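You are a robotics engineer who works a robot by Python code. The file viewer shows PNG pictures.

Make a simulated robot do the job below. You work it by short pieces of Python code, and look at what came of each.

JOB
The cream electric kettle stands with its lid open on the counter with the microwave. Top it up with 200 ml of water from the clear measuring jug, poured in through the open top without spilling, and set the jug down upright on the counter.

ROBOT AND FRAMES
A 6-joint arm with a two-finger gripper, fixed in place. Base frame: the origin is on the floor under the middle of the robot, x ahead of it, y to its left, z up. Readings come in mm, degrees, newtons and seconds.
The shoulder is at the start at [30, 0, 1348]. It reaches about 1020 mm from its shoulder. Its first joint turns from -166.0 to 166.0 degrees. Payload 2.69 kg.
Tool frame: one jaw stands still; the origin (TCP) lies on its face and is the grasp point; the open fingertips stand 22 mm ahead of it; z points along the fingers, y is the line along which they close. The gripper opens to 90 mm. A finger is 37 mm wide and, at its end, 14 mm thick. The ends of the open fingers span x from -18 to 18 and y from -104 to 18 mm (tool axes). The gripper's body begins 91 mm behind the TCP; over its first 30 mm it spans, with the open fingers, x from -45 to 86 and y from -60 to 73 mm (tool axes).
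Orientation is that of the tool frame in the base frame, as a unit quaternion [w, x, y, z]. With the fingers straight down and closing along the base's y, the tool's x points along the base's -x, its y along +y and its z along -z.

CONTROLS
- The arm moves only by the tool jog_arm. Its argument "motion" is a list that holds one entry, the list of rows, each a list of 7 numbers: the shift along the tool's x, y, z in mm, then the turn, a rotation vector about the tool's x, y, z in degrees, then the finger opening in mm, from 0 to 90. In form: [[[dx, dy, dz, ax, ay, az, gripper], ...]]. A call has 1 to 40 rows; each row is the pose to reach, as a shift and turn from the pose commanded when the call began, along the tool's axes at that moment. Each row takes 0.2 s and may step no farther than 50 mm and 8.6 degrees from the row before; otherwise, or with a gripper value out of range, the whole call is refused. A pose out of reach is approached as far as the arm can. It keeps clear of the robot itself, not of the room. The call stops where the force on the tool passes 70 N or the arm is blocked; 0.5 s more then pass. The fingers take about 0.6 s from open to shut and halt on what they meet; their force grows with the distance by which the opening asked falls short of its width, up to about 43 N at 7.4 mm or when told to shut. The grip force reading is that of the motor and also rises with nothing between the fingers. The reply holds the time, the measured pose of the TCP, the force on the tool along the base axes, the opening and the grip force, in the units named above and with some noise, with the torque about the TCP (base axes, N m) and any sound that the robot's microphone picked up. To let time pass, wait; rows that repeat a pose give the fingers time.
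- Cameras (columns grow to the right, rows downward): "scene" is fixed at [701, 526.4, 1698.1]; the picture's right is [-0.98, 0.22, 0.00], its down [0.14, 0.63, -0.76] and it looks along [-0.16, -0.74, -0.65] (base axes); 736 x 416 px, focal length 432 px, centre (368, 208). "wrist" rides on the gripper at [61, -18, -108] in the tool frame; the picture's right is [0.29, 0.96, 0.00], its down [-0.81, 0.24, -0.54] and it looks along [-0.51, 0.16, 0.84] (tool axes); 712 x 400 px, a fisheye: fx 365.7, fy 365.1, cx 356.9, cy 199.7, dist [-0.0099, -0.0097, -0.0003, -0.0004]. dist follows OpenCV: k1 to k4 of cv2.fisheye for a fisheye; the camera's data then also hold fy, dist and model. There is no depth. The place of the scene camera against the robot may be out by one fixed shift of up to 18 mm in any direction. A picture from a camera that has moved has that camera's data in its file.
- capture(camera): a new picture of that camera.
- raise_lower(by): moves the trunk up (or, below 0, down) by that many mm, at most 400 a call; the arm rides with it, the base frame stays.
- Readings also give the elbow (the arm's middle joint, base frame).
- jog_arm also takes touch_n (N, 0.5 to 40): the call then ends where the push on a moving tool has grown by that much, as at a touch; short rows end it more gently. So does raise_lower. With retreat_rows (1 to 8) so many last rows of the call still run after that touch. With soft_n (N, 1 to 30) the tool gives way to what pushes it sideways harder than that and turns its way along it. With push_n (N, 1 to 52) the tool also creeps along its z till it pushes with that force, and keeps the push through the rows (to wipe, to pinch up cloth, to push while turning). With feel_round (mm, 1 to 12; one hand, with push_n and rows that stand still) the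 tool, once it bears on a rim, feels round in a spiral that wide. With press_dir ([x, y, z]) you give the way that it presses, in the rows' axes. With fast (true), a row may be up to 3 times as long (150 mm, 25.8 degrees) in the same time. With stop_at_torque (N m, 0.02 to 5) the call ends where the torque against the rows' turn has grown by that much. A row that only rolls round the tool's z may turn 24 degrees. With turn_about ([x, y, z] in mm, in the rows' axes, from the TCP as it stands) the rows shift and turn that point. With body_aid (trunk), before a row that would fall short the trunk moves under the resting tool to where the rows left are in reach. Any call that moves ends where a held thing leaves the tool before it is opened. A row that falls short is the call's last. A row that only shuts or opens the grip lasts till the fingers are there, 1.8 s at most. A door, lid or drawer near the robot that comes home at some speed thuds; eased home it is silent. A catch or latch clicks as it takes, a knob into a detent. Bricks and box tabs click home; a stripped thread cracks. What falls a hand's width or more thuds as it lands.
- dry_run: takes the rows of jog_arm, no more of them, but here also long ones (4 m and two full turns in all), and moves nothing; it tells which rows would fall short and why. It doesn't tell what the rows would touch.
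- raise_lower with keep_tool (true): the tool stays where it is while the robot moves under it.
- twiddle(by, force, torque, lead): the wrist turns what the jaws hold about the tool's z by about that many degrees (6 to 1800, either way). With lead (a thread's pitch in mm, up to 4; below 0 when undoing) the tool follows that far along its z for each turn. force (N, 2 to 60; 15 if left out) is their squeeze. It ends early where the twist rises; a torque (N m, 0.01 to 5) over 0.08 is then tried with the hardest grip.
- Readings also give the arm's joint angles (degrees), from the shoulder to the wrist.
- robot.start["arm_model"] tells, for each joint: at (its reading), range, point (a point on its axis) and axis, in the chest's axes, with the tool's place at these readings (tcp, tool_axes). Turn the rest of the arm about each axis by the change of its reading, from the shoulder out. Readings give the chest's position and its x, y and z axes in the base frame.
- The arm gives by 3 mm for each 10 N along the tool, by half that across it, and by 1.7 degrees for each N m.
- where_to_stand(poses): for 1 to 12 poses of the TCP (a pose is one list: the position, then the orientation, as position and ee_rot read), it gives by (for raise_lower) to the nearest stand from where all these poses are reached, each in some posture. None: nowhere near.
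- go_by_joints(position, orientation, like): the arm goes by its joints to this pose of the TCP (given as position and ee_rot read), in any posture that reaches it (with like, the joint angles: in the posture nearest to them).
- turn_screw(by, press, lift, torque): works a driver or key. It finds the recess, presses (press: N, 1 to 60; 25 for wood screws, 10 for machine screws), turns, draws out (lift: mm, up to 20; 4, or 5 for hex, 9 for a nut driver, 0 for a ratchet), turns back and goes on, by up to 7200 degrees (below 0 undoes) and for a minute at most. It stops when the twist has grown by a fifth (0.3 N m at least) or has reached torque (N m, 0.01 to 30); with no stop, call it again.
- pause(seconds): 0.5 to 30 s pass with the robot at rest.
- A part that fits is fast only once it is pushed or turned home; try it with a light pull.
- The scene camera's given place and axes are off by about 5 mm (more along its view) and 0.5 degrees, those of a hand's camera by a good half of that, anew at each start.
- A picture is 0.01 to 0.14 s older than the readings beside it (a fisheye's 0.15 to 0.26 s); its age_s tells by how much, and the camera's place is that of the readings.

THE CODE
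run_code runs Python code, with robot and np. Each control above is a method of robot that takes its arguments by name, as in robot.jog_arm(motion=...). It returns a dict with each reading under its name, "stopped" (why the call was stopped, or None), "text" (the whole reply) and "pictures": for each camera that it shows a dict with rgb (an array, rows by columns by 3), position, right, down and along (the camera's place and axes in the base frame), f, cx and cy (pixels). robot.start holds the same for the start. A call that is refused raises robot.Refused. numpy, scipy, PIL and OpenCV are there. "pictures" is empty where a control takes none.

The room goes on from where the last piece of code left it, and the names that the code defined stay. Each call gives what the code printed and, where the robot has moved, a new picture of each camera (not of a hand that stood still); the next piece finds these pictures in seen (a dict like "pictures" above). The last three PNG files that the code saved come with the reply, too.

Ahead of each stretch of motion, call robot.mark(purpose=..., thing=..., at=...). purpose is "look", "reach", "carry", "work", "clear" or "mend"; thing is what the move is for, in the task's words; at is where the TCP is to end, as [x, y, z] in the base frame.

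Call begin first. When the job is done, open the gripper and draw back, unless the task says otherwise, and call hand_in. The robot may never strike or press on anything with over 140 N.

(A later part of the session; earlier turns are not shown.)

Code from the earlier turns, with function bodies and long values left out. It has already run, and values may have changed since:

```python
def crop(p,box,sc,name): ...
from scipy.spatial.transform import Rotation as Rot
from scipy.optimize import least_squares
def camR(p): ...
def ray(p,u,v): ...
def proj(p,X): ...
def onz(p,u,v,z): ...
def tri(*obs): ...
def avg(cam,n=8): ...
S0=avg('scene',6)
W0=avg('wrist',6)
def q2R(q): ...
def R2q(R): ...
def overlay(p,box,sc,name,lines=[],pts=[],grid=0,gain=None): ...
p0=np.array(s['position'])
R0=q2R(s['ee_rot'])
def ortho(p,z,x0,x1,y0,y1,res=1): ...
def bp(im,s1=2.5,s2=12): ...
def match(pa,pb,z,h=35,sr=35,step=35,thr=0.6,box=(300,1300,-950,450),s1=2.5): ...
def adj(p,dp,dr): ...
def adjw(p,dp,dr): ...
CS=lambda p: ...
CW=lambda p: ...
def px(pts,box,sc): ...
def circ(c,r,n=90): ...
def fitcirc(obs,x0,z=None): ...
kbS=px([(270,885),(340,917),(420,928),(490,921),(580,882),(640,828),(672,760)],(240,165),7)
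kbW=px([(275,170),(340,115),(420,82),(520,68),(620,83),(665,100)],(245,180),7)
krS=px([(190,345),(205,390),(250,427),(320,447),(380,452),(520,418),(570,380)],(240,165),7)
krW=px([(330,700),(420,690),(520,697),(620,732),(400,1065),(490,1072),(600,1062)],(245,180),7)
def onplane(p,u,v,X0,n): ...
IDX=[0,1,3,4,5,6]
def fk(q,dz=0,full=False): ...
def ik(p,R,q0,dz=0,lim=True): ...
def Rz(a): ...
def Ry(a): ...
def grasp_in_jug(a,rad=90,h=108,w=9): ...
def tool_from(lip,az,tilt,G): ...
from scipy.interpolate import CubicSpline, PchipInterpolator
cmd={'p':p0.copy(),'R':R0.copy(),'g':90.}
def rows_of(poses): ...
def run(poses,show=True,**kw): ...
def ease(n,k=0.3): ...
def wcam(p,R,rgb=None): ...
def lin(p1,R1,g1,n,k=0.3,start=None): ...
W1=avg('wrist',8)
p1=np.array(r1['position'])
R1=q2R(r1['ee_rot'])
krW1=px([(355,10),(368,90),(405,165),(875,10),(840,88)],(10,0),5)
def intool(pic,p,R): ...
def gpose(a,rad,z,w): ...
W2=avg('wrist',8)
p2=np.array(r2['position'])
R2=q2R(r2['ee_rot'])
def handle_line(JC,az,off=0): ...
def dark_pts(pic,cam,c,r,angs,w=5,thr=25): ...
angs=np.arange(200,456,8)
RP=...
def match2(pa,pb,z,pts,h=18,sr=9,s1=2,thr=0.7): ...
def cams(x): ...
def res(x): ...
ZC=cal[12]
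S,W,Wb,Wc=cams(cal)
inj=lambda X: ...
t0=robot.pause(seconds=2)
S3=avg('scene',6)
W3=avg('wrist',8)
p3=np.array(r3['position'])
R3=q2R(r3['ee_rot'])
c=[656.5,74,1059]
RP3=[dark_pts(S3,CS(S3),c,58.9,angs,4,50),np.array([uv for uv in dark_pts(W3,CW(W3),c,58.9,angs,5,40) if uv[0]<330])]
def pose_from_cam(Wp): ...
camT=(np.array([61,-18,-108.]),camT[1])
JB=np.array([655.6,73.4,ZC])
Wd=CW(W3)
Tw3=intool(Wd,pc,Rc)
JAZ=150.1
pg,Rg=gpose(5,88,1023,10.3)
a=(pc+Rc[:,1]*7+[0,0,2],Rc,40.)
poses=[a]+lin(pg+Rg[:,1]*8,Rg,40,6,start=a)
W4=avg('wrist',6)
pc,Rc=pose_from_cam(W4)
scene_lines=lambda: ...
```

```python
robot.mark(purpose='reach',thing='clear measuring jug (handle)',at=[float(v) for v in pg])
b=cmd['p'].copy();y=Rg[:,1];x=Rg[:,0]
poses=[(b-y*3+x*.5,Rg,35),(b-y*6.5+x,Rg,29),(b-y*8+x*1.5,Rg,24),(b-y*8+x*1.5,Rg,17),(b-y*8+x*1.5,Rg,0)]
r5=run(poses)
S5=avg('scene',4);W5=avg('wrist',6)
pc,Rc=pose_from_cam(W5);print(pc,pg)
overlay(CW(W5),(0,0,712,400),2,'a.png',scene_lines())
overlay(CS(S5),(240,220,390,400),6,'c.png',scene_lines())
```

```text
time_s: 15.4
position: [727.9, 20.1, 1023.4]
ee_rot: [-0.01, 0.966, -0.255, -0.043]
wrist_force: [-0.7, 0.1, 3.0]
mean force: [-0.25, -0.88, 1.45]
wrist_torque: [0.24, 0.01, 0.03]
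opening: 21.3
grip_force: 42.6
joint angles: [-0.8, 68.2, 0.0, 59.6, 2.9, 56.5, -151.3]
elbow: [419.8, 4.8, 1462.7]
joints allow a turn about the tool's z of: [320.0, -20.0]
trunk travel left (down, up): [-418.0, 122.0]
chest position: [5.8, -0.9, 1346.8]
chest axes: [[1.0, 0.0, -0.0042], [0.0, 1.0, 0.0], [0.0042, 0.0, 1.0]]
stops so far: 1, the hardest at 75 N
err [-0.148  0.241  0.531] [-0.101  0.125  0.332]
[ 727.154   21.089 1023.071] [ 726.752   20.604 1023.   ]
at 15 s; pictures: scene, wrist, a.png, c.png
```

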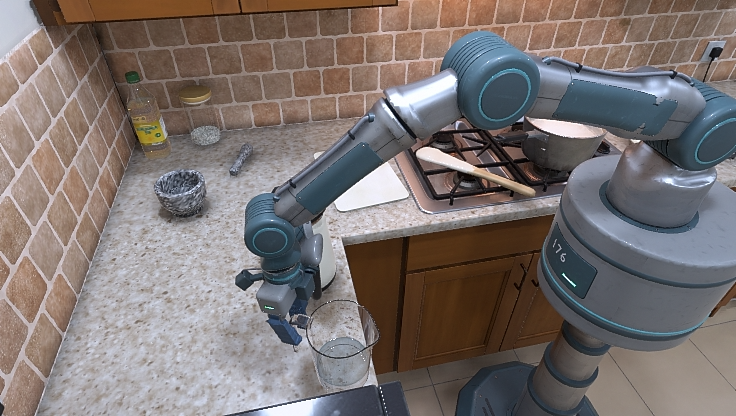

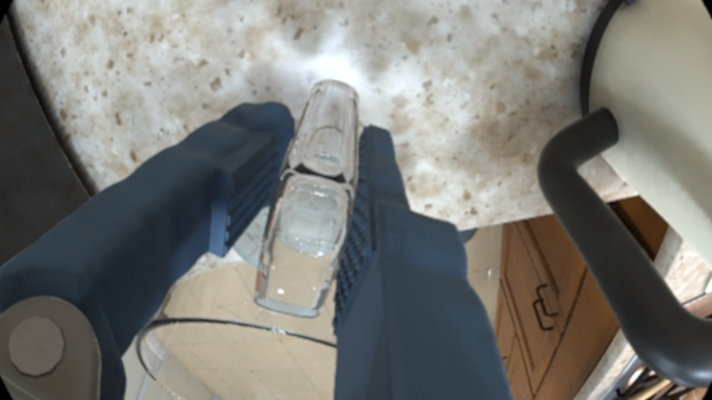

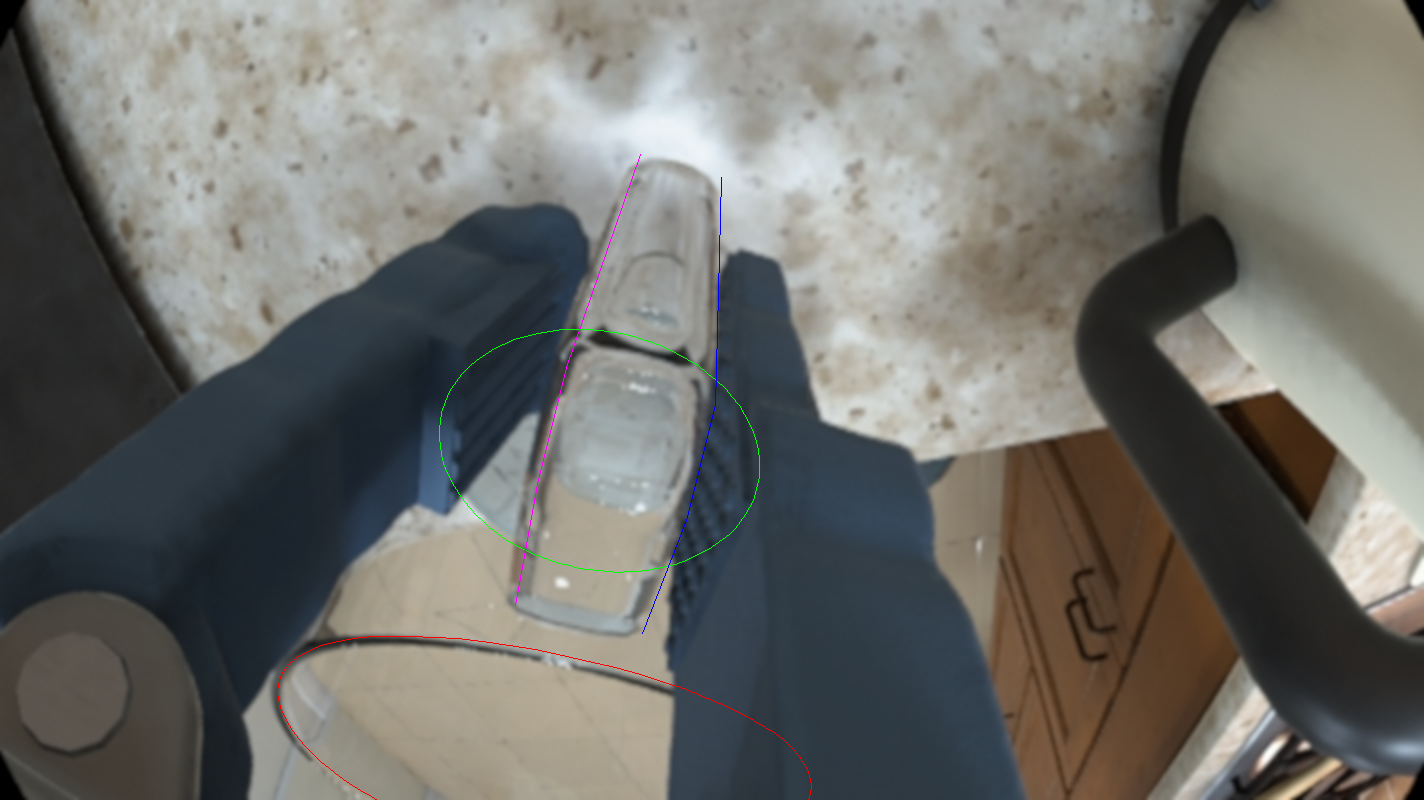

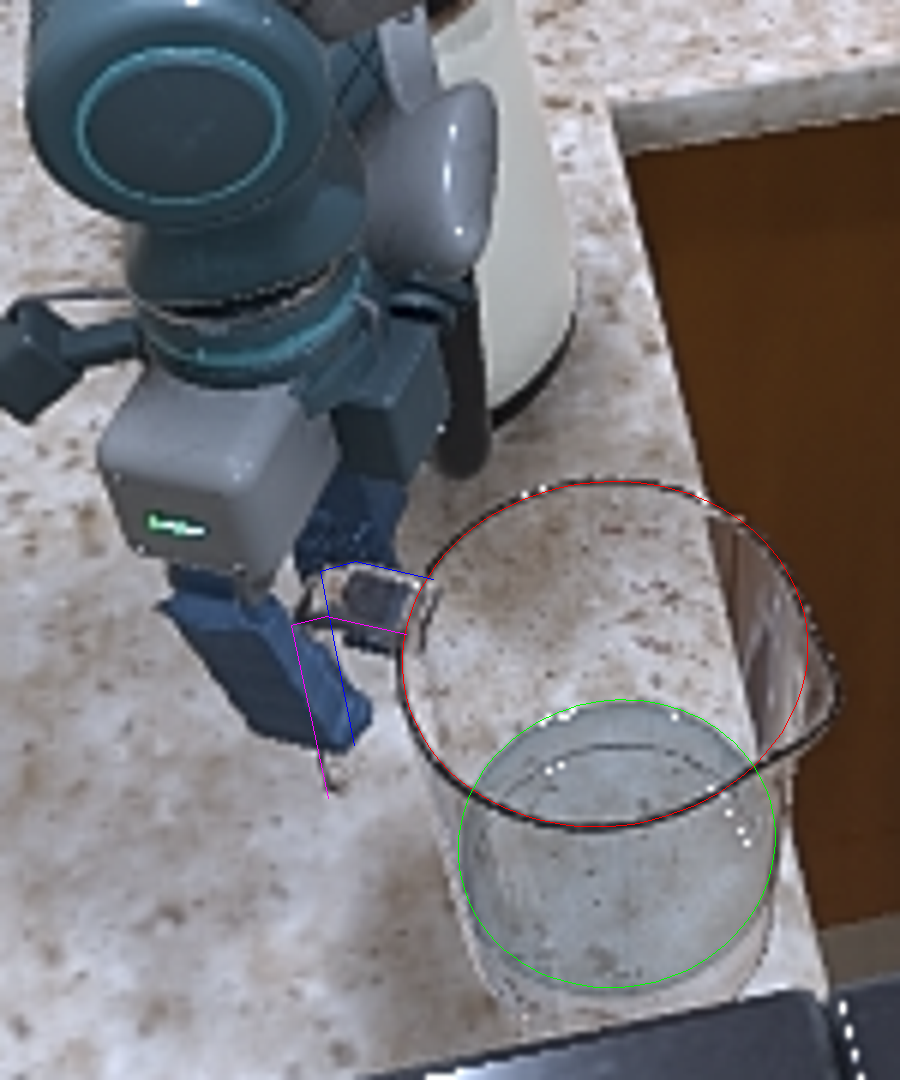

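```python
Pgrasp,Rgrasp=cmd['p'].copy(),cmd['R'].copy();Pg_meas,Rg_meas=pc.copy(),Rc.copy()
robot.mark(purpose='carry',thing='clear measuring jug',at=[730,12,1125])
r6=run(lin(Pgrasp+[2,-2,100],Rgrasp,0,7),show=False);print(r6['stopped'])
w0=robot.pause(seconds=5);print(w0['text'])
S6=avg('scene',6);W6=avg('wrist',6)
pc,Rc=pose_from_cam(W6)
Rj0=Rz(JAZ);G=(Rj0.T@(Pg_meas-JB),Rj0.T@Rg_meas)
def jug_pose(p,R): Rj=R@G[1].T;return p-Rj@G[0],Rj
def jug_lines(p,R,hs=((144.8,58.8),(0,48),(41,50.5))):
    o,Rj=jug_pose(p,R);return [circ([0,0,h],r)@Rj.T+o for h,r in hs]+[np.array([[58,15,144.8],[71.3,0,143],[58,-15,144.8]])@Rj.T+o]
overlay(CW(W6),(0,0,712,400),2,'a.png',jug_lines(pc,Rc))
overlay(CS(S6),(260,240,400,380),7,'b.png',jug_lines(pc,Rc))
overlay(CS(S6),(260,240,400,380),7,'c.png',grid=10)
```

```text
None
time_s: 22.2
position: [730.6, 19.1, 1124.4]
ee_rot: [-0.008, 0.965, -0.257, -0.041]
wrist_force: [0.5, -0.3, -4.7]
mean force: [-0.04, 0.09, -4.09]
wrist_torque: [-0.21, -0.31, -0.03]
opening: 21.3
grip_force: 41.7
joint angles: [-0.8, 59.2, 0.0, 61.4, 2.5, 63.3, -150.5]
elbow: [399.5, 2.9, 1522.2]
trunk travel left (down, up): [-418.0, 122.0]
chest position: [6.5, -0.3, 1347.8]
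chest axes: [[1.0, 0.0, -0.0046], [0.0, 1.0, -0.0001], [0.0046, 0.0001, 1.0]]
stops so far: 1, the hardest at 75 N
at 22 s; pictures: scene, wrist, a.png, b.png, c.png
```

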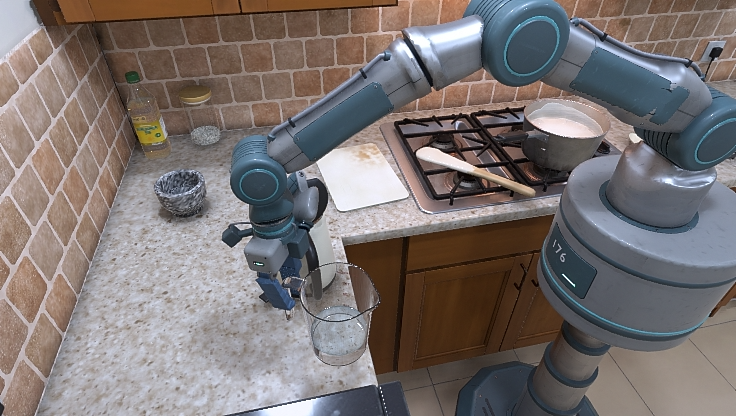

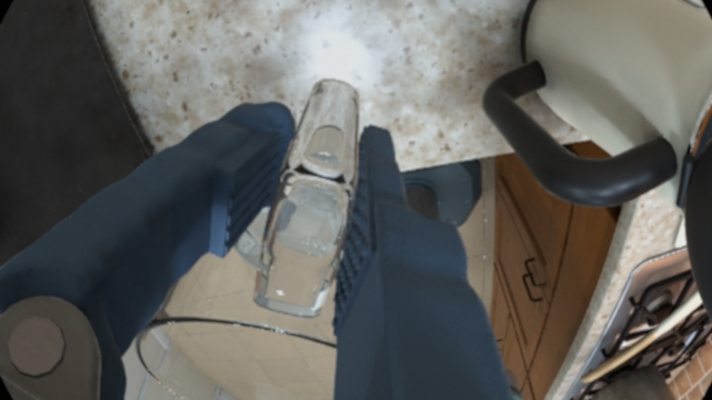

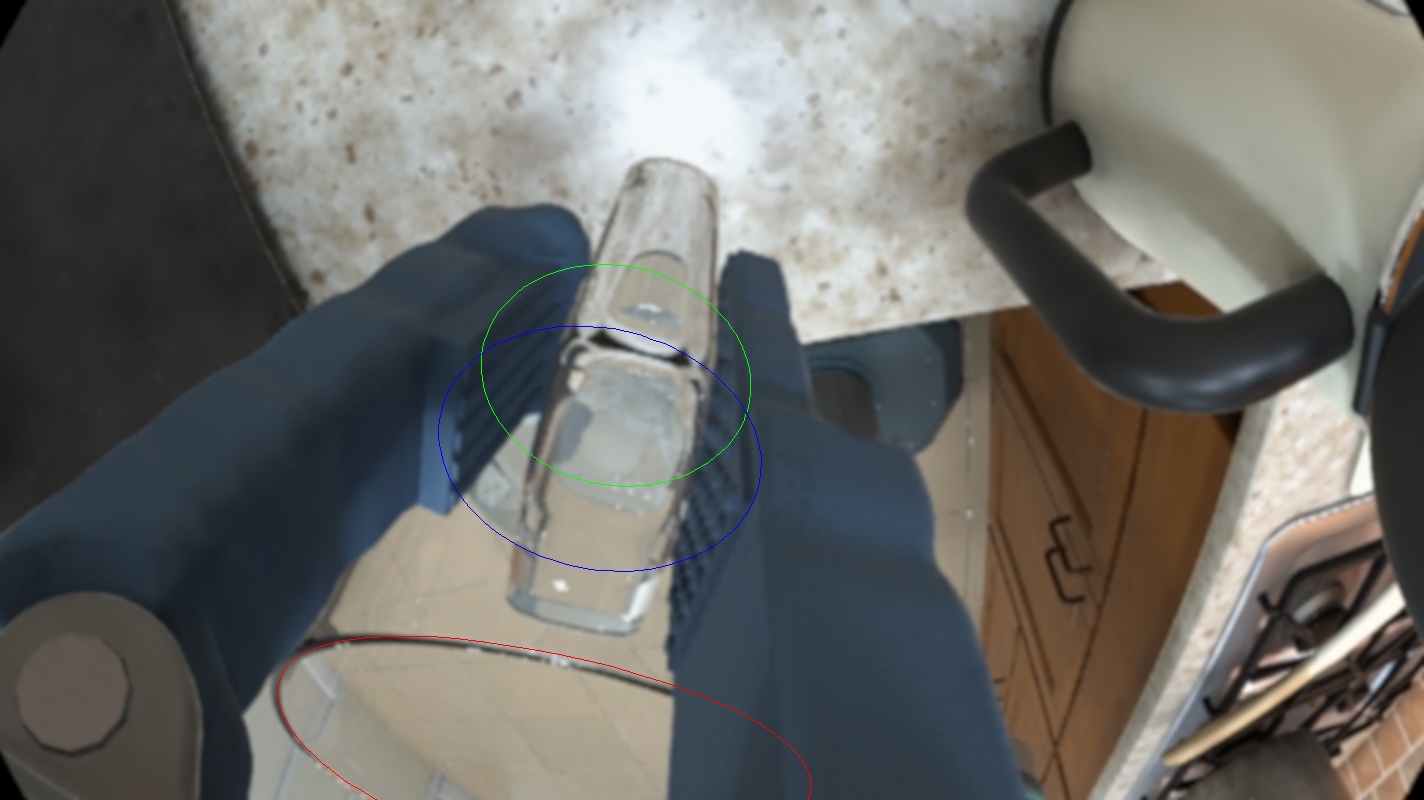

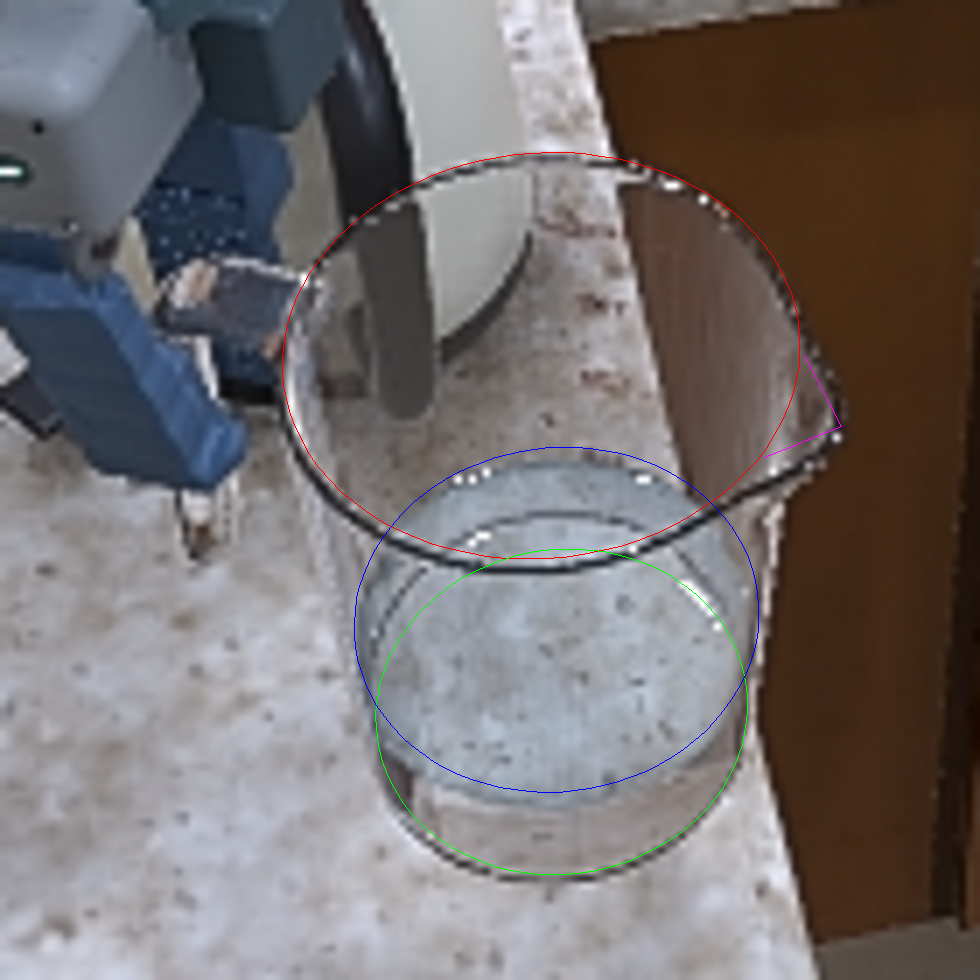

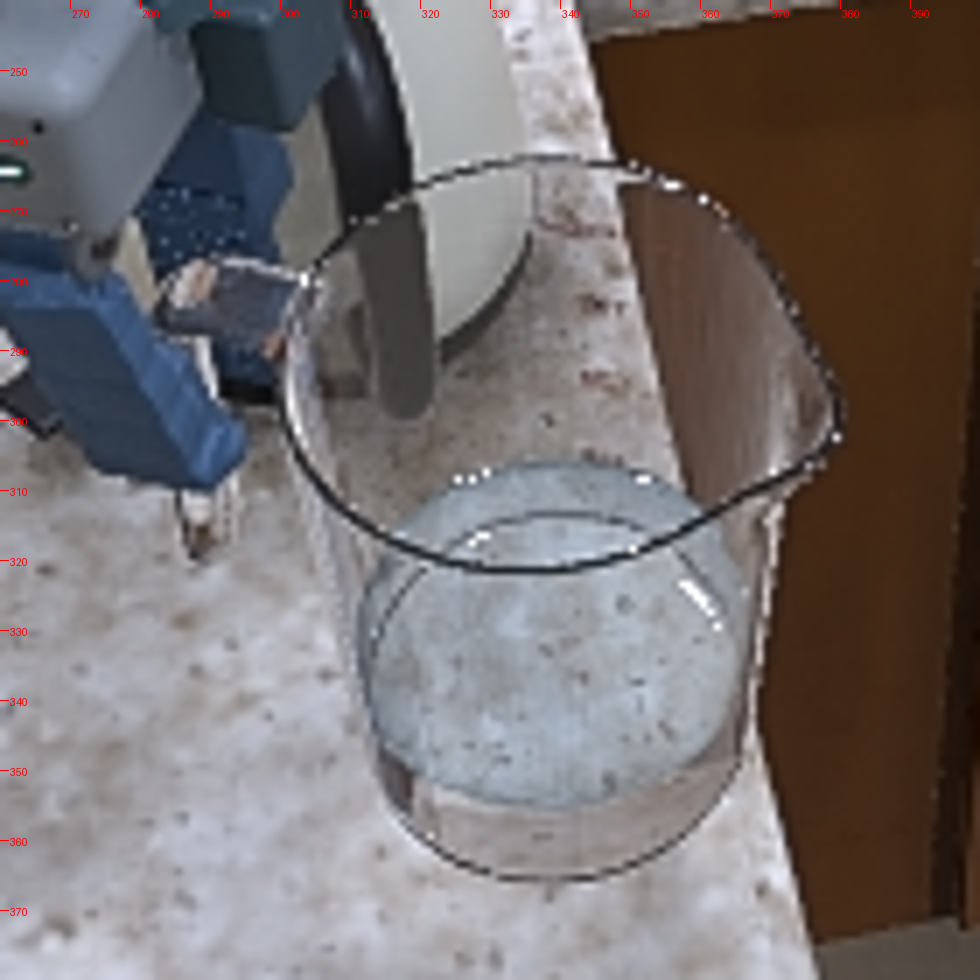

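```python
Sg=CS(S6);Wg=CW(W6);p6,R6=pc.copy(),Rc.copy()
o,Rj=jug_pose(p6,R6);c=o+Rj@[0,0,144.8]
rs_=dark_pts(S6,Sg,c+[0,2,0],58.8,angs,4,40);rw_=np.array([uv for uv in dark_pts(W6,Wg,c,58.8,angs,6,35) if 150<uv[0]<330 and uv[1]<345])
base6=px([(400,818),(450,858),(500,875),(550,880),(620,869),(680,838),(725,790)],(260,240),7)
wat6=px([(560,461),(480,480),(410,528),(365,600),(360,670),(385,735),(450,786),(545,805),(640,786),(705,742),(750,620),(700,520),(640,477)],(260,240),7)
def injug(cam,uv,o,Rj,h): return Rj.T@(onplane(cam,*uv,o+Rj[:,2]*h,Rj[:,2])-o)
def jr_(x):
    o2=o+x[:3];R2_=Rot.from_rotvec(np.radians(x[3:6])).as_matrix()@Rj;r=[]
    r+=[(np.hypot(*injug(Sg,uv,o2,R2_,144.8)[:2])-58.8)/.5 for uv in rs_]
    r+=[(np.hypot(*injug(Wg,uv,o2,R2_,144.8)[:2])-58.8)/.7 for uv in rw_]
    r+=[(np.hypot(*injug(Sg,uv,o2,R2_,1)[:2])-x[6])/.5 for uv in base6]
    r+=[(np.hypot(*injug(Sg,uv,o2,R2_,x[7])[:2])-x[8])/.7 for uv in wat6]
    r+=list((proj(Sg,o2+R2_@[71.3,0,143])[0]-[379.5,301.5])/1.5)
    r+=list((o2+R2_@G[0]-p6)/1.)+list(x[3:6]/1.)+[(x[6]-48)/1.]
    return r
f=least_squares(jr_,[0,0,0,0,0,0,48,40,50],loss='soft_l1');print(f.x,np.std(f.fun))
o2=o+f.x[:3];Rj2=Rot.from_rotvec(np.radians(f.x[3:6])).as_matrix()@Rj
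G=(Rj2.T@(p6-o2),Rj2.T@R6);print(G);LIP=np.array([71.3,0,143.])
hw,rw=f.x[7:9];rin=lambda h:rw+(57.8-rw)*(h-hw)/(144.8-hw)
g=np.mgrid[-60:60:1.,-60:60:1.,2.5:145:1.].reshape(3,-1).T+.5;g=g[np.hypot(g[:,0],g[:,1])<rin(g[:,2])]
print('cap',len(g)/1e3,'now',(g[:,2]<hw).sum()/1e3)
def vleft(t,L): 
    t=np.radians(t);return ((-g[:,0]*np.sin(t)+g[:,2]*np.cos(t))<(-L[0]*np.sin(t)+L[1]*np.cos(t))).sum()/1e3
for t in range(50,90,2): print(t,vleft(t,(70.5,143)),vleft(t,(57.8,144.8)))
print('kettle',fitcirc([(S,krS),(W,krW),(Wb,krW1)],[710,-200,1100,60]),fitcirc([(S,kbS),(W,kbW)],[710,-200,910,80],ZC))
print('lid corners',tri((S,275,187.4),(Wb,31,91)),tri((S,317,177.8),(Wb,105,33)),'knob',tri((S,301.5,202),(Wb,104,96)))
inner=px([(330,728),(420,718),(520,726),(620,762),(400,1052),(490,1062),(600,1050),(300,1012)],(245,180),7)
print('inner',fitcirc([(W,inner)],[710,-200,1100,60],1108), 'spout',onz(W,257,302.5,1108))
```

```text
[ 1.348  2.317  0.887 -0.399 -0.098 -1.229 48.354 37.149 49.338] 0.7866120144220349
(array([-88.887,  11.031, 107.459]), array([[-0.995, -0.029,  0.096],
       [-0.029,  1.   , -0.001],
       [-0.096, -0.003, -0.995]]))
cap 1230.46 now 253.316
50 447.088 591.26
52 400.5 550.97
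54 354.116 507.718
56 309.374 462.542
58 266.15 417.542
60 226.372 373.296
62 188.638 330.58
64 153.618 289.362
66 121.572 250.114
68 92.746 212.696
70 67.096 177.688
72 44.784 144.536
74 26.29 113.93
76 12.228 85.99
78 3.344 60.32
80 0.04 38.166
82 0.0 19.422
84 0.0 5.482
86 0.0 0.0
88 0.0 0.0
kettle (array([ 704.133, -198.923, 1108.407,   58.609]), np.float64(1.74)) (array([ 705.087, -199.995,  914.22 ,   76.701]), np.float64(0.63))
lid corners (array([ 736.5, -149.8, 1211.7]), [np.float64(1.1), np.float64(1.1)]) (array([ 656.2, -160.3, 1215.1]), [np.float64(0.4), np.float64(0.4)]) knob (array([ 691.7, -125. , 1189.1]), [np.float64(0.7), np.float64(0.7)])
inner (array([ 706.823, -197.86 , 1108.   ,   53.9  ]), np.float64(0.29)) spout [ 719.499 -274.117 1108.   ]
at 22 s; pictures: none, as the robot has not moved
```

```python
from scipy.spatial import cKDTree
KC=np.array([705.8,-199,0]);kd=Rz(99)@[1,0,0];kn=Rz(99)@[0,1,0]
ob=[circ([*KC[:2],z],np.interp(z,[914,940,1090,1108],[79,79,62,60]),120) for z in np.arange(914,1110,4.)]
ob+=[np.array([KC-kd*r+kn*sg*(78-r)*.9+[0,0,1108] for r in np.arange(52,79,2.) for sg in(-1,1)])]
lid=[]
for h in np.arange(0,108,3.):
    w=np.sqrt(max(60**2-(h-60)**2,0))
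    for u in np.arange(-w,w+1,3):
        for t in(-6,4): lid.append(KC+kd*(62-h*0.17+t)+kn*u+[0,0,1111+h])
lid+=[np.array([691.7,-125,1189.])+d*11 for d in np.r_[np.eye(3),-np.eye(3)]]
lid+=[KC+kd*r+[0,0,z] for r,z in [(70,1106),(90,1104),(110,1098),(128,1085),(136,1060),(138,1020),(138,980)]]
ob=np.vstack(ob);Tk=cKDTree(ob);Tl=cKDTree(np.array(lid))
jp=[]
for h in np.arange(0,146,4.):
    a=np.radians(np.arange(-180,180,4));r=48.4+11*h/145+12.5*np.clip((h-95)/50,0,1)*np.clip(1-abs(a)/0.6,0,1)**1.3
    jp.append(np.c_[r*np.cos(a),r*np.sin(a),np.full(len(a),h)])
jp=np.vstack(jp)
def box(x0,x1,y0,y1,z0,z1,n=7): return np.array(np.meshgrid(np.linspace(x0,x1,n),np.linspace(y0,y1,n),np.linspace(z0,z1,n))).reshape(3,-1).T
hp=np.vstack([box(-18,18,-55,25,-91,22),box(-48,100,-62,75,-150,-88),box(-60,60,0,108,-195,-105),box(-52,52,-52,52,-290,-150)])
def check(poses,q,verbose=True):
    for p,R,_ in poses:
        o,Rj=jug_pose(p,R);J=jp@Rj.T+o;H=hp@R.T+p;q,e=ik(p,R,q)
        hi=H[H[:,2]>1350]
        print((o+Rj@LIP).round(0),'t',round(np.degrees(np.arccos(Rj[2,2])),1),'jug-k %.0f jug-lid %.0f hand %.0f'%(Tk.query(J)[0].min(),Tl.query(J)[0].min(),min(Tl.query(H)[0].min(),Tk.query(H)[0].min())),'xmax hi %.0f'%(hi[:,0].max() if len(hi) else 0),q.round(0),round(e,1))
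    return q
o,Rj=jug_pose(cmd['p'],cmd['R']);L0=o+Rj@LIP;e0=Rot.from_matrix(Rj).as_euler('ZYX',degrees=True);print(L0,e0)
def tool6(v): 
    Rj=Rot.from_euler('ZYX',v[3:6],degrees=True).as_matrix();return (np.array(v[:3])+Rj@(G[0]-LIP),Rj@G[1],0.)
PAZ=128
Lp=KC-Rz(PAZ)@[24,0,0]
keys=np.array([[*L0,*e0],[660,35,1225,147,19,0],[742,-75,1238,141,37,0],[760,-180,1205,133,46,0],[Lp[0]+3,Lp[1]-3,1146,PAZ,50,0]])
sp_=CubicSpline([0,.27,.55,.79,1],keys,bc_type='natural')
carry=[tool6(sp_(u)) for u in ease(26,0.25)]
q6=np.array(w0['joint angles'])[IDX]
q=check(carry,q6)
pourv=lambda t:[Lp[0],Lp[1],np.interp(t,[50,58,70,80],[1146,1136,1129,1127]),PAZ,t,0]
check([tool6(pourv(t)) for t in (54,58,62,66,70,74,78,82)],q)
print(robot.dry_run(motion=[rows_of(carry+[tool6(pourv(t)) for t in (54,58,62,66,70,74,78,82)])])['text'])
```

```text
[ 599.111  111.362 1156.888] [148.439   0.532   0.175]
[ 600.  110. 1159.] t 0.9 jug-k 154 jug-lid 86 hand 35 xmax hi 822 [  -1.   61.   59.    3.   65. -151.] 0.0
[ 603.  106. 1163.] t 2.1 jug-k 148 jug-lid 81 hand 36 xmax hi 821 [  -0.   60.   59.    2.   64. -151.] 0.0
[ 609.   98. 1171.] t 3.9 jug-k 139 jug-lid 71 hand 42 xmax hi 819 [  -0.   59.   59.    1.   64. -150.] 0.0
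[ 616.   89. 1181.] t 6.2 jug-k 127 jug-lid 60 hand 56 xmax hi 818 [   0.   58.   59.   -0.   63. -150.] 0.0
[ 625.   78. 1193.] t 9.1 jug-k 114 jug-lid 47 hand 74 xmax hi 820 [   1.   56.   58.   -2.   62. -150.] 0.0
[ 635.   65. 1205.] t 12.2 jug-k 100 jug-lid 41 hand 74 xmax hi 871 [   1.   55.   58.   -4.   62. -149.] 0.0
[ 646.   51. 1215.] t 15.4 jug-k 86 jug-lid 36 hand 68 xmax hi 878 [   2.   54.   57.   -6.   61. -149.] 0.0
[ 659.   37. 1224.] t 18.7 jug-k 73 jug-lid 40 hand 66 xmax hi 886 [   3.   53.   56.   -8.   60. -148.] 0.0
[ 672.   21. 1231.] t 21.9 jug-k 63 jug-lid 41 hand 64 xmax hi 895 [   3.   53.   54.  -10.   59. -147.] 0.0
[ 687.    4. 1236.] t 25.2 jug-k 57 jug-lid 27 hand 68 xmax hi 902 [   4.   53.   53.  -12.   58. -147.] 0.0
[ 702.  -14. 1239.] t 28.4 jug-k 55 jug-lid 17 hand 78 xmax hi 908 [   5.   53.   51.  -14.   57. -146.] 0.0
[ 716.  -32. 1240.] t 31.4 jug-k 55 jug-lid 13 hand 90 xmax hi 914 [   6.   54.   49.  -16.   55. -145.] 0.0
[ 730.  -52. 1240.] t 34.2 jug-k 58 jug-lid 14 hand 104 xmax hi 918 [   7.   55.   47.  -18.   54. -143.] 0.0
[ 741.  -74. 1238.] t 36.8 jug-k 61 jug-lid 18 hand 118 xmax hi 921 [   8.   55.   46.  -20.   53. -142.] 0.0
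[ 751.  -96. 1235.] t 39.2 jug-k 66 jug-lid 21 hand 132 xmax hi 922 [   9.   56.   45.  -22.   51. -141.] 0.0
[ 757. -118. 1230.] t 41.2 jug-k 71 jug-lid 23 hand 144 xmax hi 921 [  10.   57.   45.  -24.   50. -139.] 0.0
[ 761. -140. 1224.] t 42.9 jug-k 74 jug-lid 20 hand 143 xmax hi 918 [  11.   57.   45.  -26.   48. -137.] 0.0
[ 762. -160. 1216.] t 44.5 jug-k 74 jug-lid 19 hand 139 xmax hi 913 [  13.   57.   46.  -28.   46. -135.] 0.0
[ 761. -177. 1207.] t 45.8 jug-k 72 jug-lid 28 hand 134 xmax hi 906 [  14.   57.   49.  -31.   44. -132.] 0.0
[ 756. -191. 1196.] t 46.9 jug-k 66 jug-lid 38 hand 129 xmax hi 897 [  14.   56.   52.  -34.   41. -129.] 0.0
[ 749. -201. 1184.] t 47.8 jug-k 57 jug-lid 47 hand 122 xmax hi 886 [  15.   55.   56.  -37.   39. -124.] 0.0
[ 742. -209. 1172.] t 48.6 jug-k 48 jug-lid 53 hand 115 xmax hi 875 [  16.   54.   59.  -41.   36. -120.] 0.0
[ 734. -214. 1161.] t 49.2 jug-k 39 jug-lid 58 hand 107 xmax hi 865 [  16.   53.   63.  -44.   34. -116.] 0.0
[ 728. -218. 1153.] t 49.6 jug-k 32 jug-lid 62 hand 100 xmax hi 858 [  16.   53.   65.  -47.   33. -113.] 0.0
[ 725. -220. 1148.] t 49.9 jug-k 27 jug-lid 64 hand 96 xmax hi 853 [  17.   52.   66.  -49.   32. -111.] 0.0
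[ 724. -221. 1146.] t 50.0 jug-k 25 jug-lid 65 hand 94 xmax hi 851 [  17.   52.   67.  -50.   32. -110.] 0.0
[ 721. -218. 1141.] t 54.0 jug-k 22 jug-lid 61 hand 82 xmax hi 838 [ 16.  50.  73. -63.  30. -97.] 0.0
[ 721. -218. 1136.] t 58.0 jug-k 20 jug-lid 60 hand 73 xmax hi 828 [ 15.  49.  77. -75.  30. -83.] 0.0
[ 721. -218. 1134.] t 62.0 jug-k 20 jug-lid 58 hand 66 xmax hi 817 [ 14.  48.  81. -87.  31. -71.] 0.0
[ 721. -218. 1131.] t 66.0 jug-k 20 jug-lid 56 hand 58 xmax hi 806 [ 13.  47.  85. -97.  34. -61.] 0.0
[ 721. -218. 1129.] t 70.0 jug-k 20 jug-lid 53 hand 51 xmax hi 794 [  12.   46.   88. -106.   37.  -52.] 0.0
[ 721. -218. 1128.] t 74.0 jug-k 22 jug-lid 50 hand 46 xmax hi 783 [  11.   46.   91. -112.   42.  -45.] 0.0
[ 721. -218. 1127.] t 78.0 jug-k 23 jug-lid 47 hand 41 xmax hi 771 [  10.   45.   93. -117.   46.  -39.] 0.0
[ 721. -218. 1127.] t 82.0 jug-k 25 jug-lid 43 hand 34 xmax hi 760 [   9.   45.   96. -121.   51.  -35.] 0.0
every row is in reach
at 22 s; pictures: scene, wrist
```

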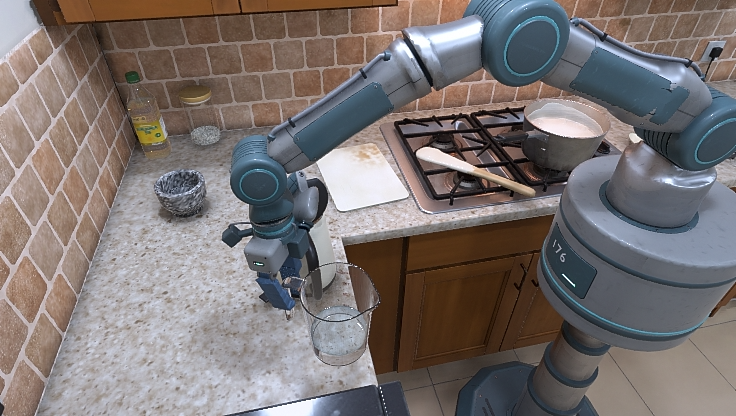

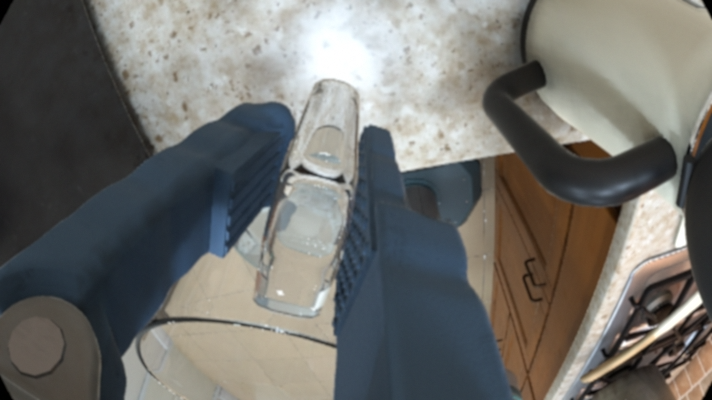

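```python
for uv in [(1,1),(1,55)]:
    print([onplane(S,*uv,np.array([x,0,0]),np.array([1.,0,0])).round(0) for x in (890,1000,1215)])
keys=np.array([[*L0,*e0],[672,48,1235,147,19,0],[760,-65,1255,141,36,0],[775,-185,1215,133,45,0],[Lp[0]+3,Lp[1]-3,1147,PAZ,49,0]])
sp_=CubicSpline([0,.27,.55,.79,1],keys,bc_type='natural')
carry=[tool6(sp_(u)) for u in ease(28,0.25)]
q=check(carry,q6)
print(robot.dry_run(motion=[rows_of(carry+[tool6(pourv(t)) for t in (54,58,62,66,70,74,78,82)])])['text'])
```

```text
[array([ 890.,  145., 1618.]), array([1000.,  -82., 1567.]), array([1215., -528., 1468.])]
[array([ 890.,  179., 1592.]), array([1000.,  -29., 1525.]), array([1215., -434., 1395.])]
[ 600.  110. 1159.] t 0.9 jug-k 154 jug-lid 87 hand 36 xmax hi 823 [  -1.   61.   59.    3.   65. -151.] 0.0
[ 604.  107. 1163.] t 1.9 jug-k 150 jug-lid 83 hand 37 xmax hi 822 [  -1.   60.   59.    2.   65. -150.] 0.0
[ 610.  103. 1171.] t 3.5 jug-k 143 jug-lid 76 hand 43 xmax hi 822 [  -0.   59.   58.    1.   64. -150.] 0.0
[ 617.   96. 1181.] t 5.6 jug-k 135 jug-lid 67 hand 56 xmax hi 821 [  -0.   58.   57.   -0.   64. -150.] 0.0
[ 627.   88. 1193.] t 8.1 jug-k 125 jug-lid 58 hand 76 xmax hi 824 [   0.   57.   57.   -2.   64. -149.] 0.0
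[ 637.   79. 1205.] t 11.0 jug-k 115 jug-lid 54 hand 88 xmax hi 876 [   0.   56.   55.   -3.   64. -149.] 0.0
[ 649.   69. 1217.] t 13.9 jug-k 105 jug-lid 53 hand 85 xmax hi 884 [   1.   56.   54.   -5.   63. -148.] 0.0
[ 662.   57. 1228.] t 16.9 jug-k 95 jug-lid 55 hand 85 xmax hi 894 [   1.   55.   52.   -7.   63. -148.] 0.0
[ 676.   44. 1237.] t 19.8 jug-k 87 jug-lid 64 hand 85 xmax hi 903 [   2.   55.   50.   -8.   63. -147.] 0.0
[ 690.   30. 1245.] t 22.7 jug-k 83 jug-lid 54 hand 87 xmax hi 911 [   2.   56.   47.  -10.   63. -147.] 0.0
[ 705.   15. 1251.] t 25.5 jug-k 81 jug-lid 45 hand 93 xmax hi 919 [   3.   56.   44.  -12.   63. -146.] 0.0
[ 720.   -2. 1254.] t 28.3 jug-k 80 jug-lid 39 hand 103 xmax hi 926 [   4.   57.   41.  -13.   63. -146.] 0.0
[ 734.  -20. 1257.] t 30.9 jug-k 81 jug-lid 37 hand 114 xmax hi 933 [   5.   59.   37.  -15.   63. -146.] 0.0
[ 747.  -40. 1257.] t 33.4 jug-k 83 jug-lid 39 hand 125 xmax hi 938 [   6.   60.   34.  -16.   62. -145.] 0.0
[ 759.  -62. 1255.] t 35.7 jug-k 86 jug-lid 42 hand 137 xmax hi 941 [   7.   62.   31.  -18.   62. -145.] 0.0
[ 768.  -85. 1252.] t 37.8 jug-k 88 jug-lid 45 hand 149 xmax hi 943 [   8.   63.   29.  -19.   61. -144.] 0.0
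[ 774. -109. 1247.] t 39.7 jug-k 92 jug-lid 47 hand 161 xmax hi 943 [   9.   64.   28.  -20.   60. -144.] 0.0
[ 778. -133. 1240.] t 41.4 jug-k 94 jug-lid 44 hand 162 xmax hi 940 [  11.   64.   28.  -22.   58. -143.] 0.0
[ 780. -155. 1232.] t 42.9 jug-k 94 jug-lid 40 hand 158 xmax hi 935 [  12.   64.   31.  -23.   55. -141.] 0.0
[ 778. -174. 1222.] t 44.2 jug-k 91 jug-lid 40 hand 153 xmax hi 928 [  13.   62.   35.  -25.   52. -139.] 0.0
[ 773. -190. 1211.] t 45.4 jug-k 85 jug-lid 45 hand 146 xmax hi 919 [  14.   61.   40.  -28.   48. -136.] 0.0
[ 765. -201. 1198.] t 46.4 jug-k 75 jug-lid 51 hand 138 xmax hi 907 [  15.   59.   46.  -31.   44. -132.] 0.0
[ 755. -209. 1185.] t 47.2 jug-k 63 jug-lid 56 hand 129 xmax hi 893 [  16.   57.   51.  -35.   41. -128.] 0.0
[ 745. -214. 1173.] t 47.8 jug-k 51 jug-lid 59 hand 121 xmax hi 881 [  16.   55.   56.  -38.   38. -123.] 0.0
[ 736. -217. 1162.] t 48.3 jug-k 41 jug-lid 62 hand 111 xmax hi 870 [  16.   54.   60.  -42.   36. -119.] 0.0
[ 729. -219. 1154.] t 48.7 jug-k 32 jug-lid 64 hand 103 xmax hi 861 [  17.   53.   63.  -44.   34. -116.] 0.0
[ 725. -220. 1149.] t 48.9 jug-k 27 jug-lid 65 hand 98 xmax hi 856 [  17.   53.   65.  -46.   33. -114.] 0.0
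[ 724. -221. 1147.] t 49.0 jug-k 25 jug-lid 65 hand 96 xmax hi 854 [  17.   53.   65.  -47.   33. -113.] 0.0
every row is in reach
at 22 s; pictures: scene, wrist
```

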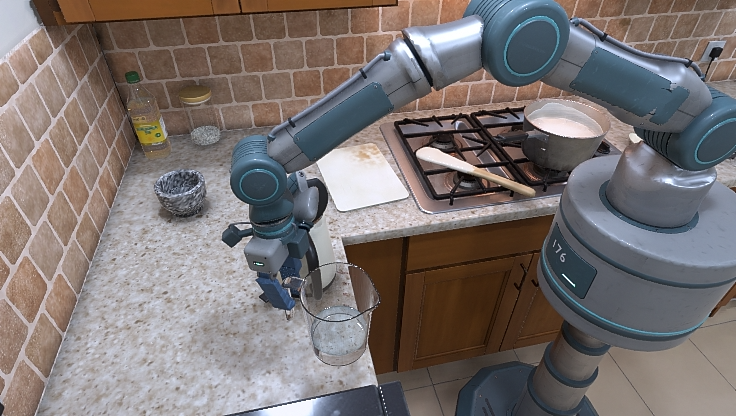

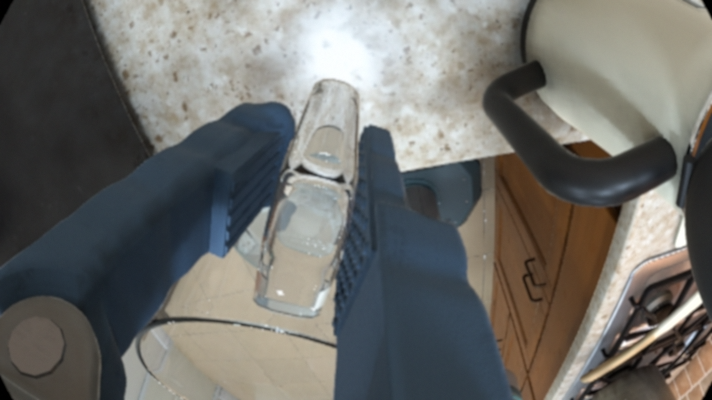

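```python
robot.mark(purpose='carry',thing='clear measuring jug',at=[float(v) for v in carry[-1][0]])
r7=run(carry,show=False);print(r7['stopped'])
w1=robot.pause(seconds=6);print(w1['text'])
def look(n=5):
    Sx=avg('scene',n);Wx=avg('wrist',n);pc,Rc=pose_from_cam(Wx);o,Rj=jug_pose(pc,Rc)
    print('lip',o+Rj@LIP,Rot.from_matrix(Rj).as_euler('ZYX',degrees=True))
    L=jug_lines(pc,Rc,((144.8,58.8),(1,48.4)))+[circ([*KC[:2],1108],54)]
    overlay(CW(Wx),(0,0,712,400),2,'a.png',L);overlay(CS(Sx),(190,90,350,240),6,'b.png',L);overlay(CS(Sx),(190,90,350,240),6,'c.png')
    return Sx,Wx
S7,W7=look()
```

```text
None
time_s: 35.2
position: [795.6, -332.5, 1247.0]
ee_rot: [0.168, 0.842, -0.393, 0.329]
wrist_force: [0.4, -1.2, -3.7]
mean force: [-0.06, -0.08, -4.12]
wrist_torque: [-0.08, 0.0, 0.01]
opening: 21.3
grip_force: 41.5
joint angles: [17.0, 51.4, 0.0, 67.5, -47.5, 32.5, -112.2]
elbow: [357.1, -98.2, 1571.3]
trunk travel left (down, up): [-418.0, 122.0]
chest position: [7.2, -2.0, 1347.5]
chest axes: [[1.0, 0.0, -0.0045], [0.0, 1.0, 0.0014], [0.0045, -0.0014, 1.0]]
stops so far: 1, the hardest at 75 N
lip [ 723.129 -221.172 1150.158] [128.228  48.842   0.292]
at 35 s; pictures: scene, wrist, a.png, b.png, c.png
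```

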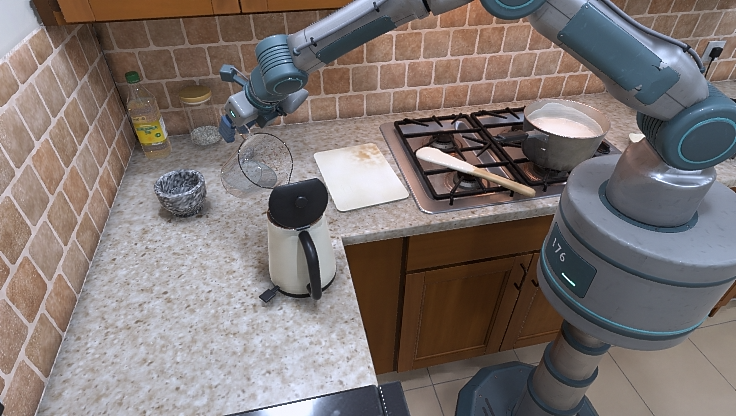

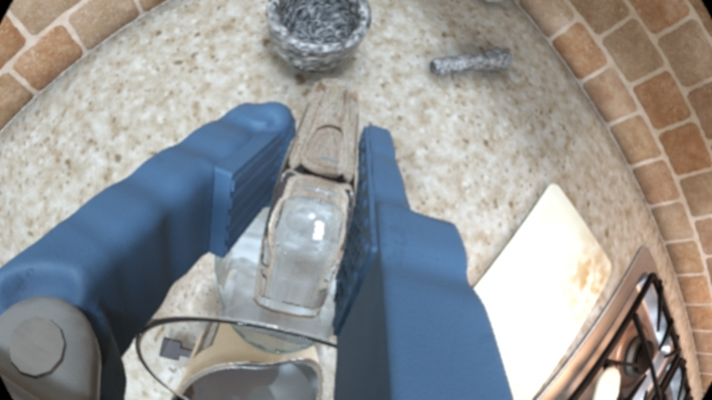

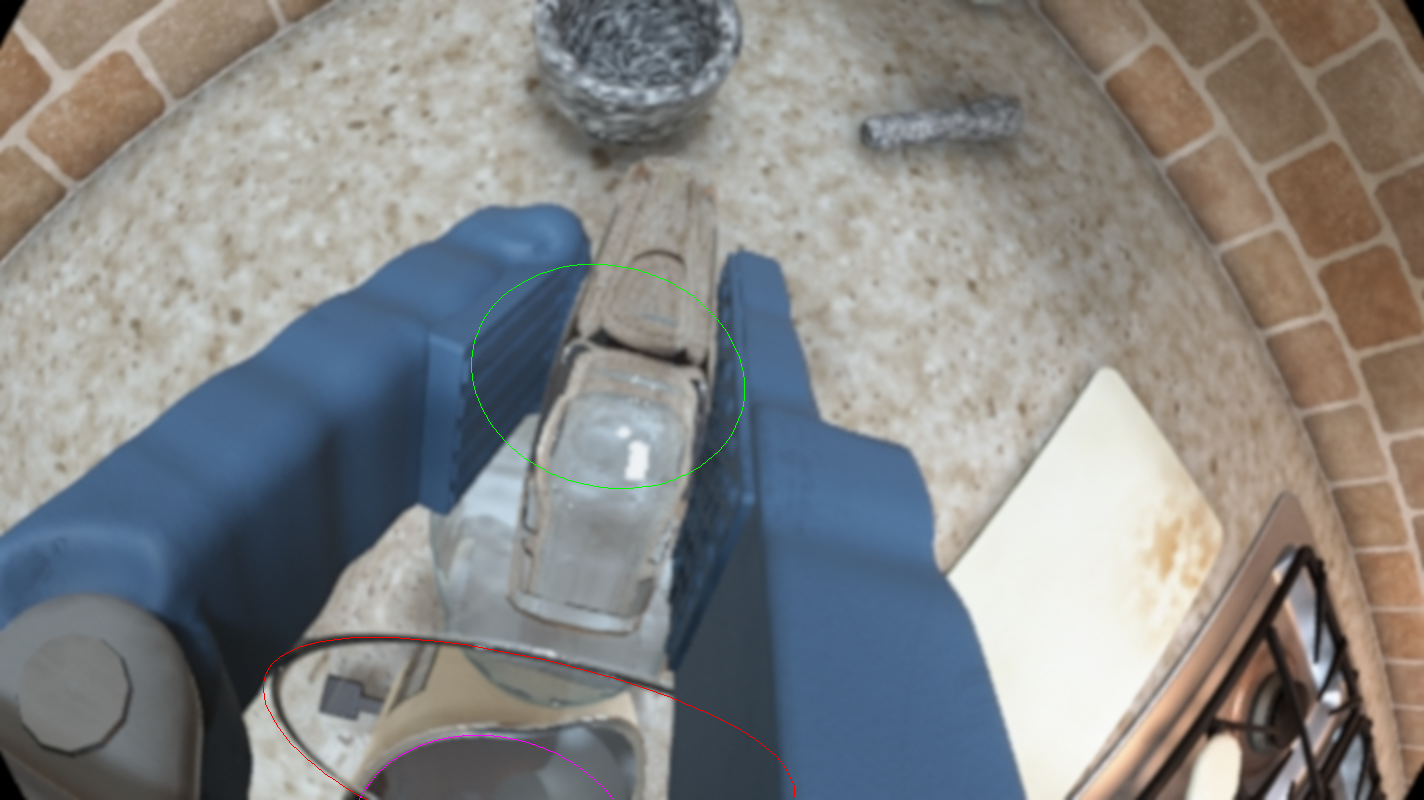

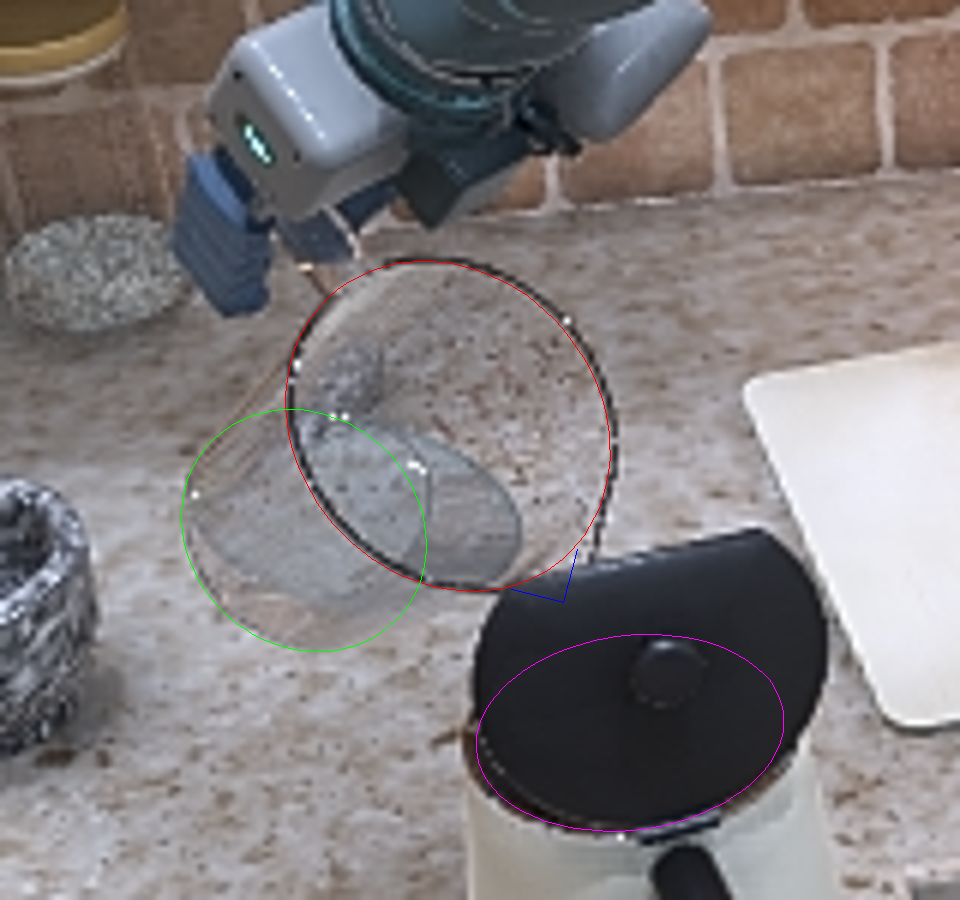

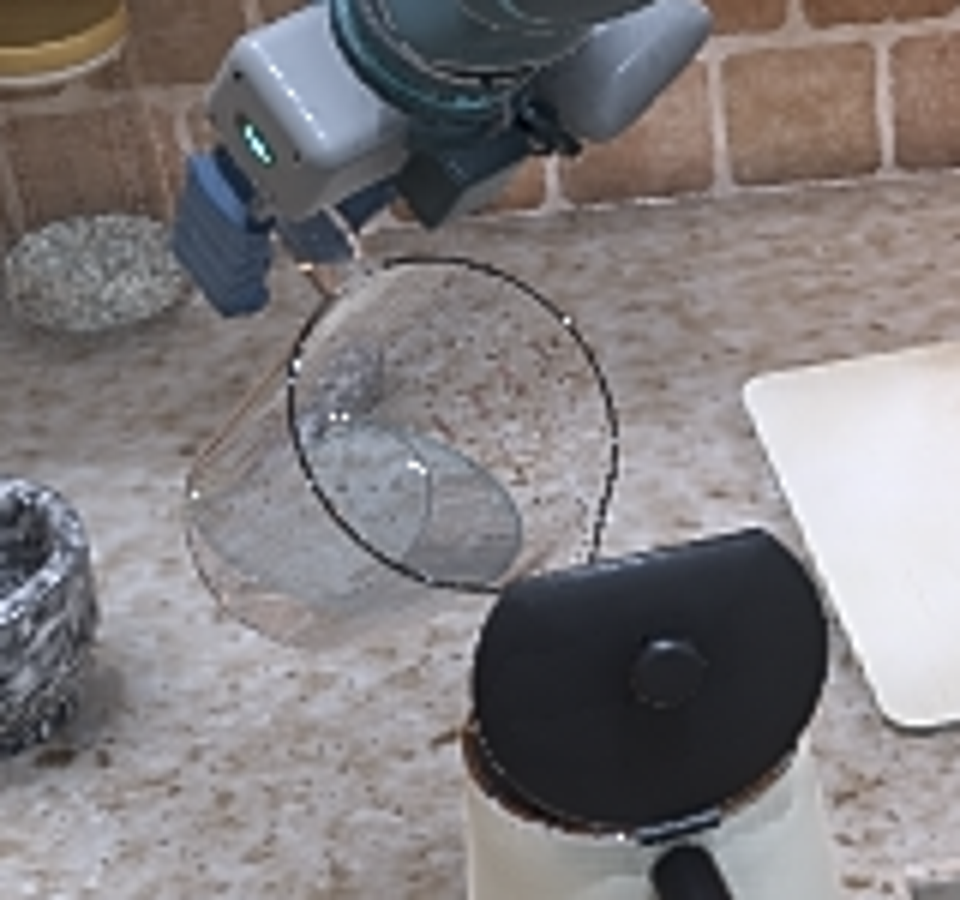

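```python
Lp=KC-Rz(PAZ)@[21,0,0]
pourv=lambda t:[*(Lp[:2]+np.interp(t,[49,56],[1,0])*np.array([4.8,-5.4])),np.interp(t,[49,57,70,80],[1147,1133,1125,1123]),PAZ,t,0]
ts=[50,51.7,53.5,55,56.2,57]+list(np.arange(57.5,65.01,0.5))
poses=[tool6(pourv(t)) for t in ts]
robot.mark(purpose='work',thing='pour 200 ml from the measuring jug into the kettle',at=[float(v) for v in tool6(pourv(70))[0]])
r8=run(poses,show=False);print(r8['text'])
for sec in (1.5,3): w=robot.pause(seconds=sec);print(w['mean force'],w['wrist_torque'],[l for l in w['text'].split('\n') if 'sound' in l or 'heard' in l])
S8,W8=look()
```

```text
time_s: 40.7
position: [772.2, -301.8, 1260.5]
ee_rot: [0.226, 0.786, -0.369, 0.441]
wrist_force: [-0.2, 0.3, -3.7]
wrist_torque: [0.01, 0.06, 0.0]
opening: 21.3
grip_force: 41.1
joint angles: [12.7, 45.8, 0.0, 85.6, -96.6, 33.5, -61.5]
elbow: [339.9, -68.8, 1603.6]
joints allow a turn about the tool's z of: [230.0, -110.0]
trunk travel left (down, up): [-418.0, 122.0]
chest position: [6.9, -1.6, 1347.5]
chest axes: [[1.0, 0.0, -0.0043], [0.0, 1.0, 0.0011], [0.0043, -0.0011, 1.0]]
stops so far: 1, the hardest at 75 N
[-0.17, -0.21, -3.63] [0.02, -0.01, 0.0] []
[-0.09, -0.05, -3.59] [0.03, 0.02, -0.02] []
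lip [ 717.936 -216.37  1131.181] [128.542  64.965   0.77 ]
at 49 s; pictures: scene, wrist, a.png, b.png, c.png
```

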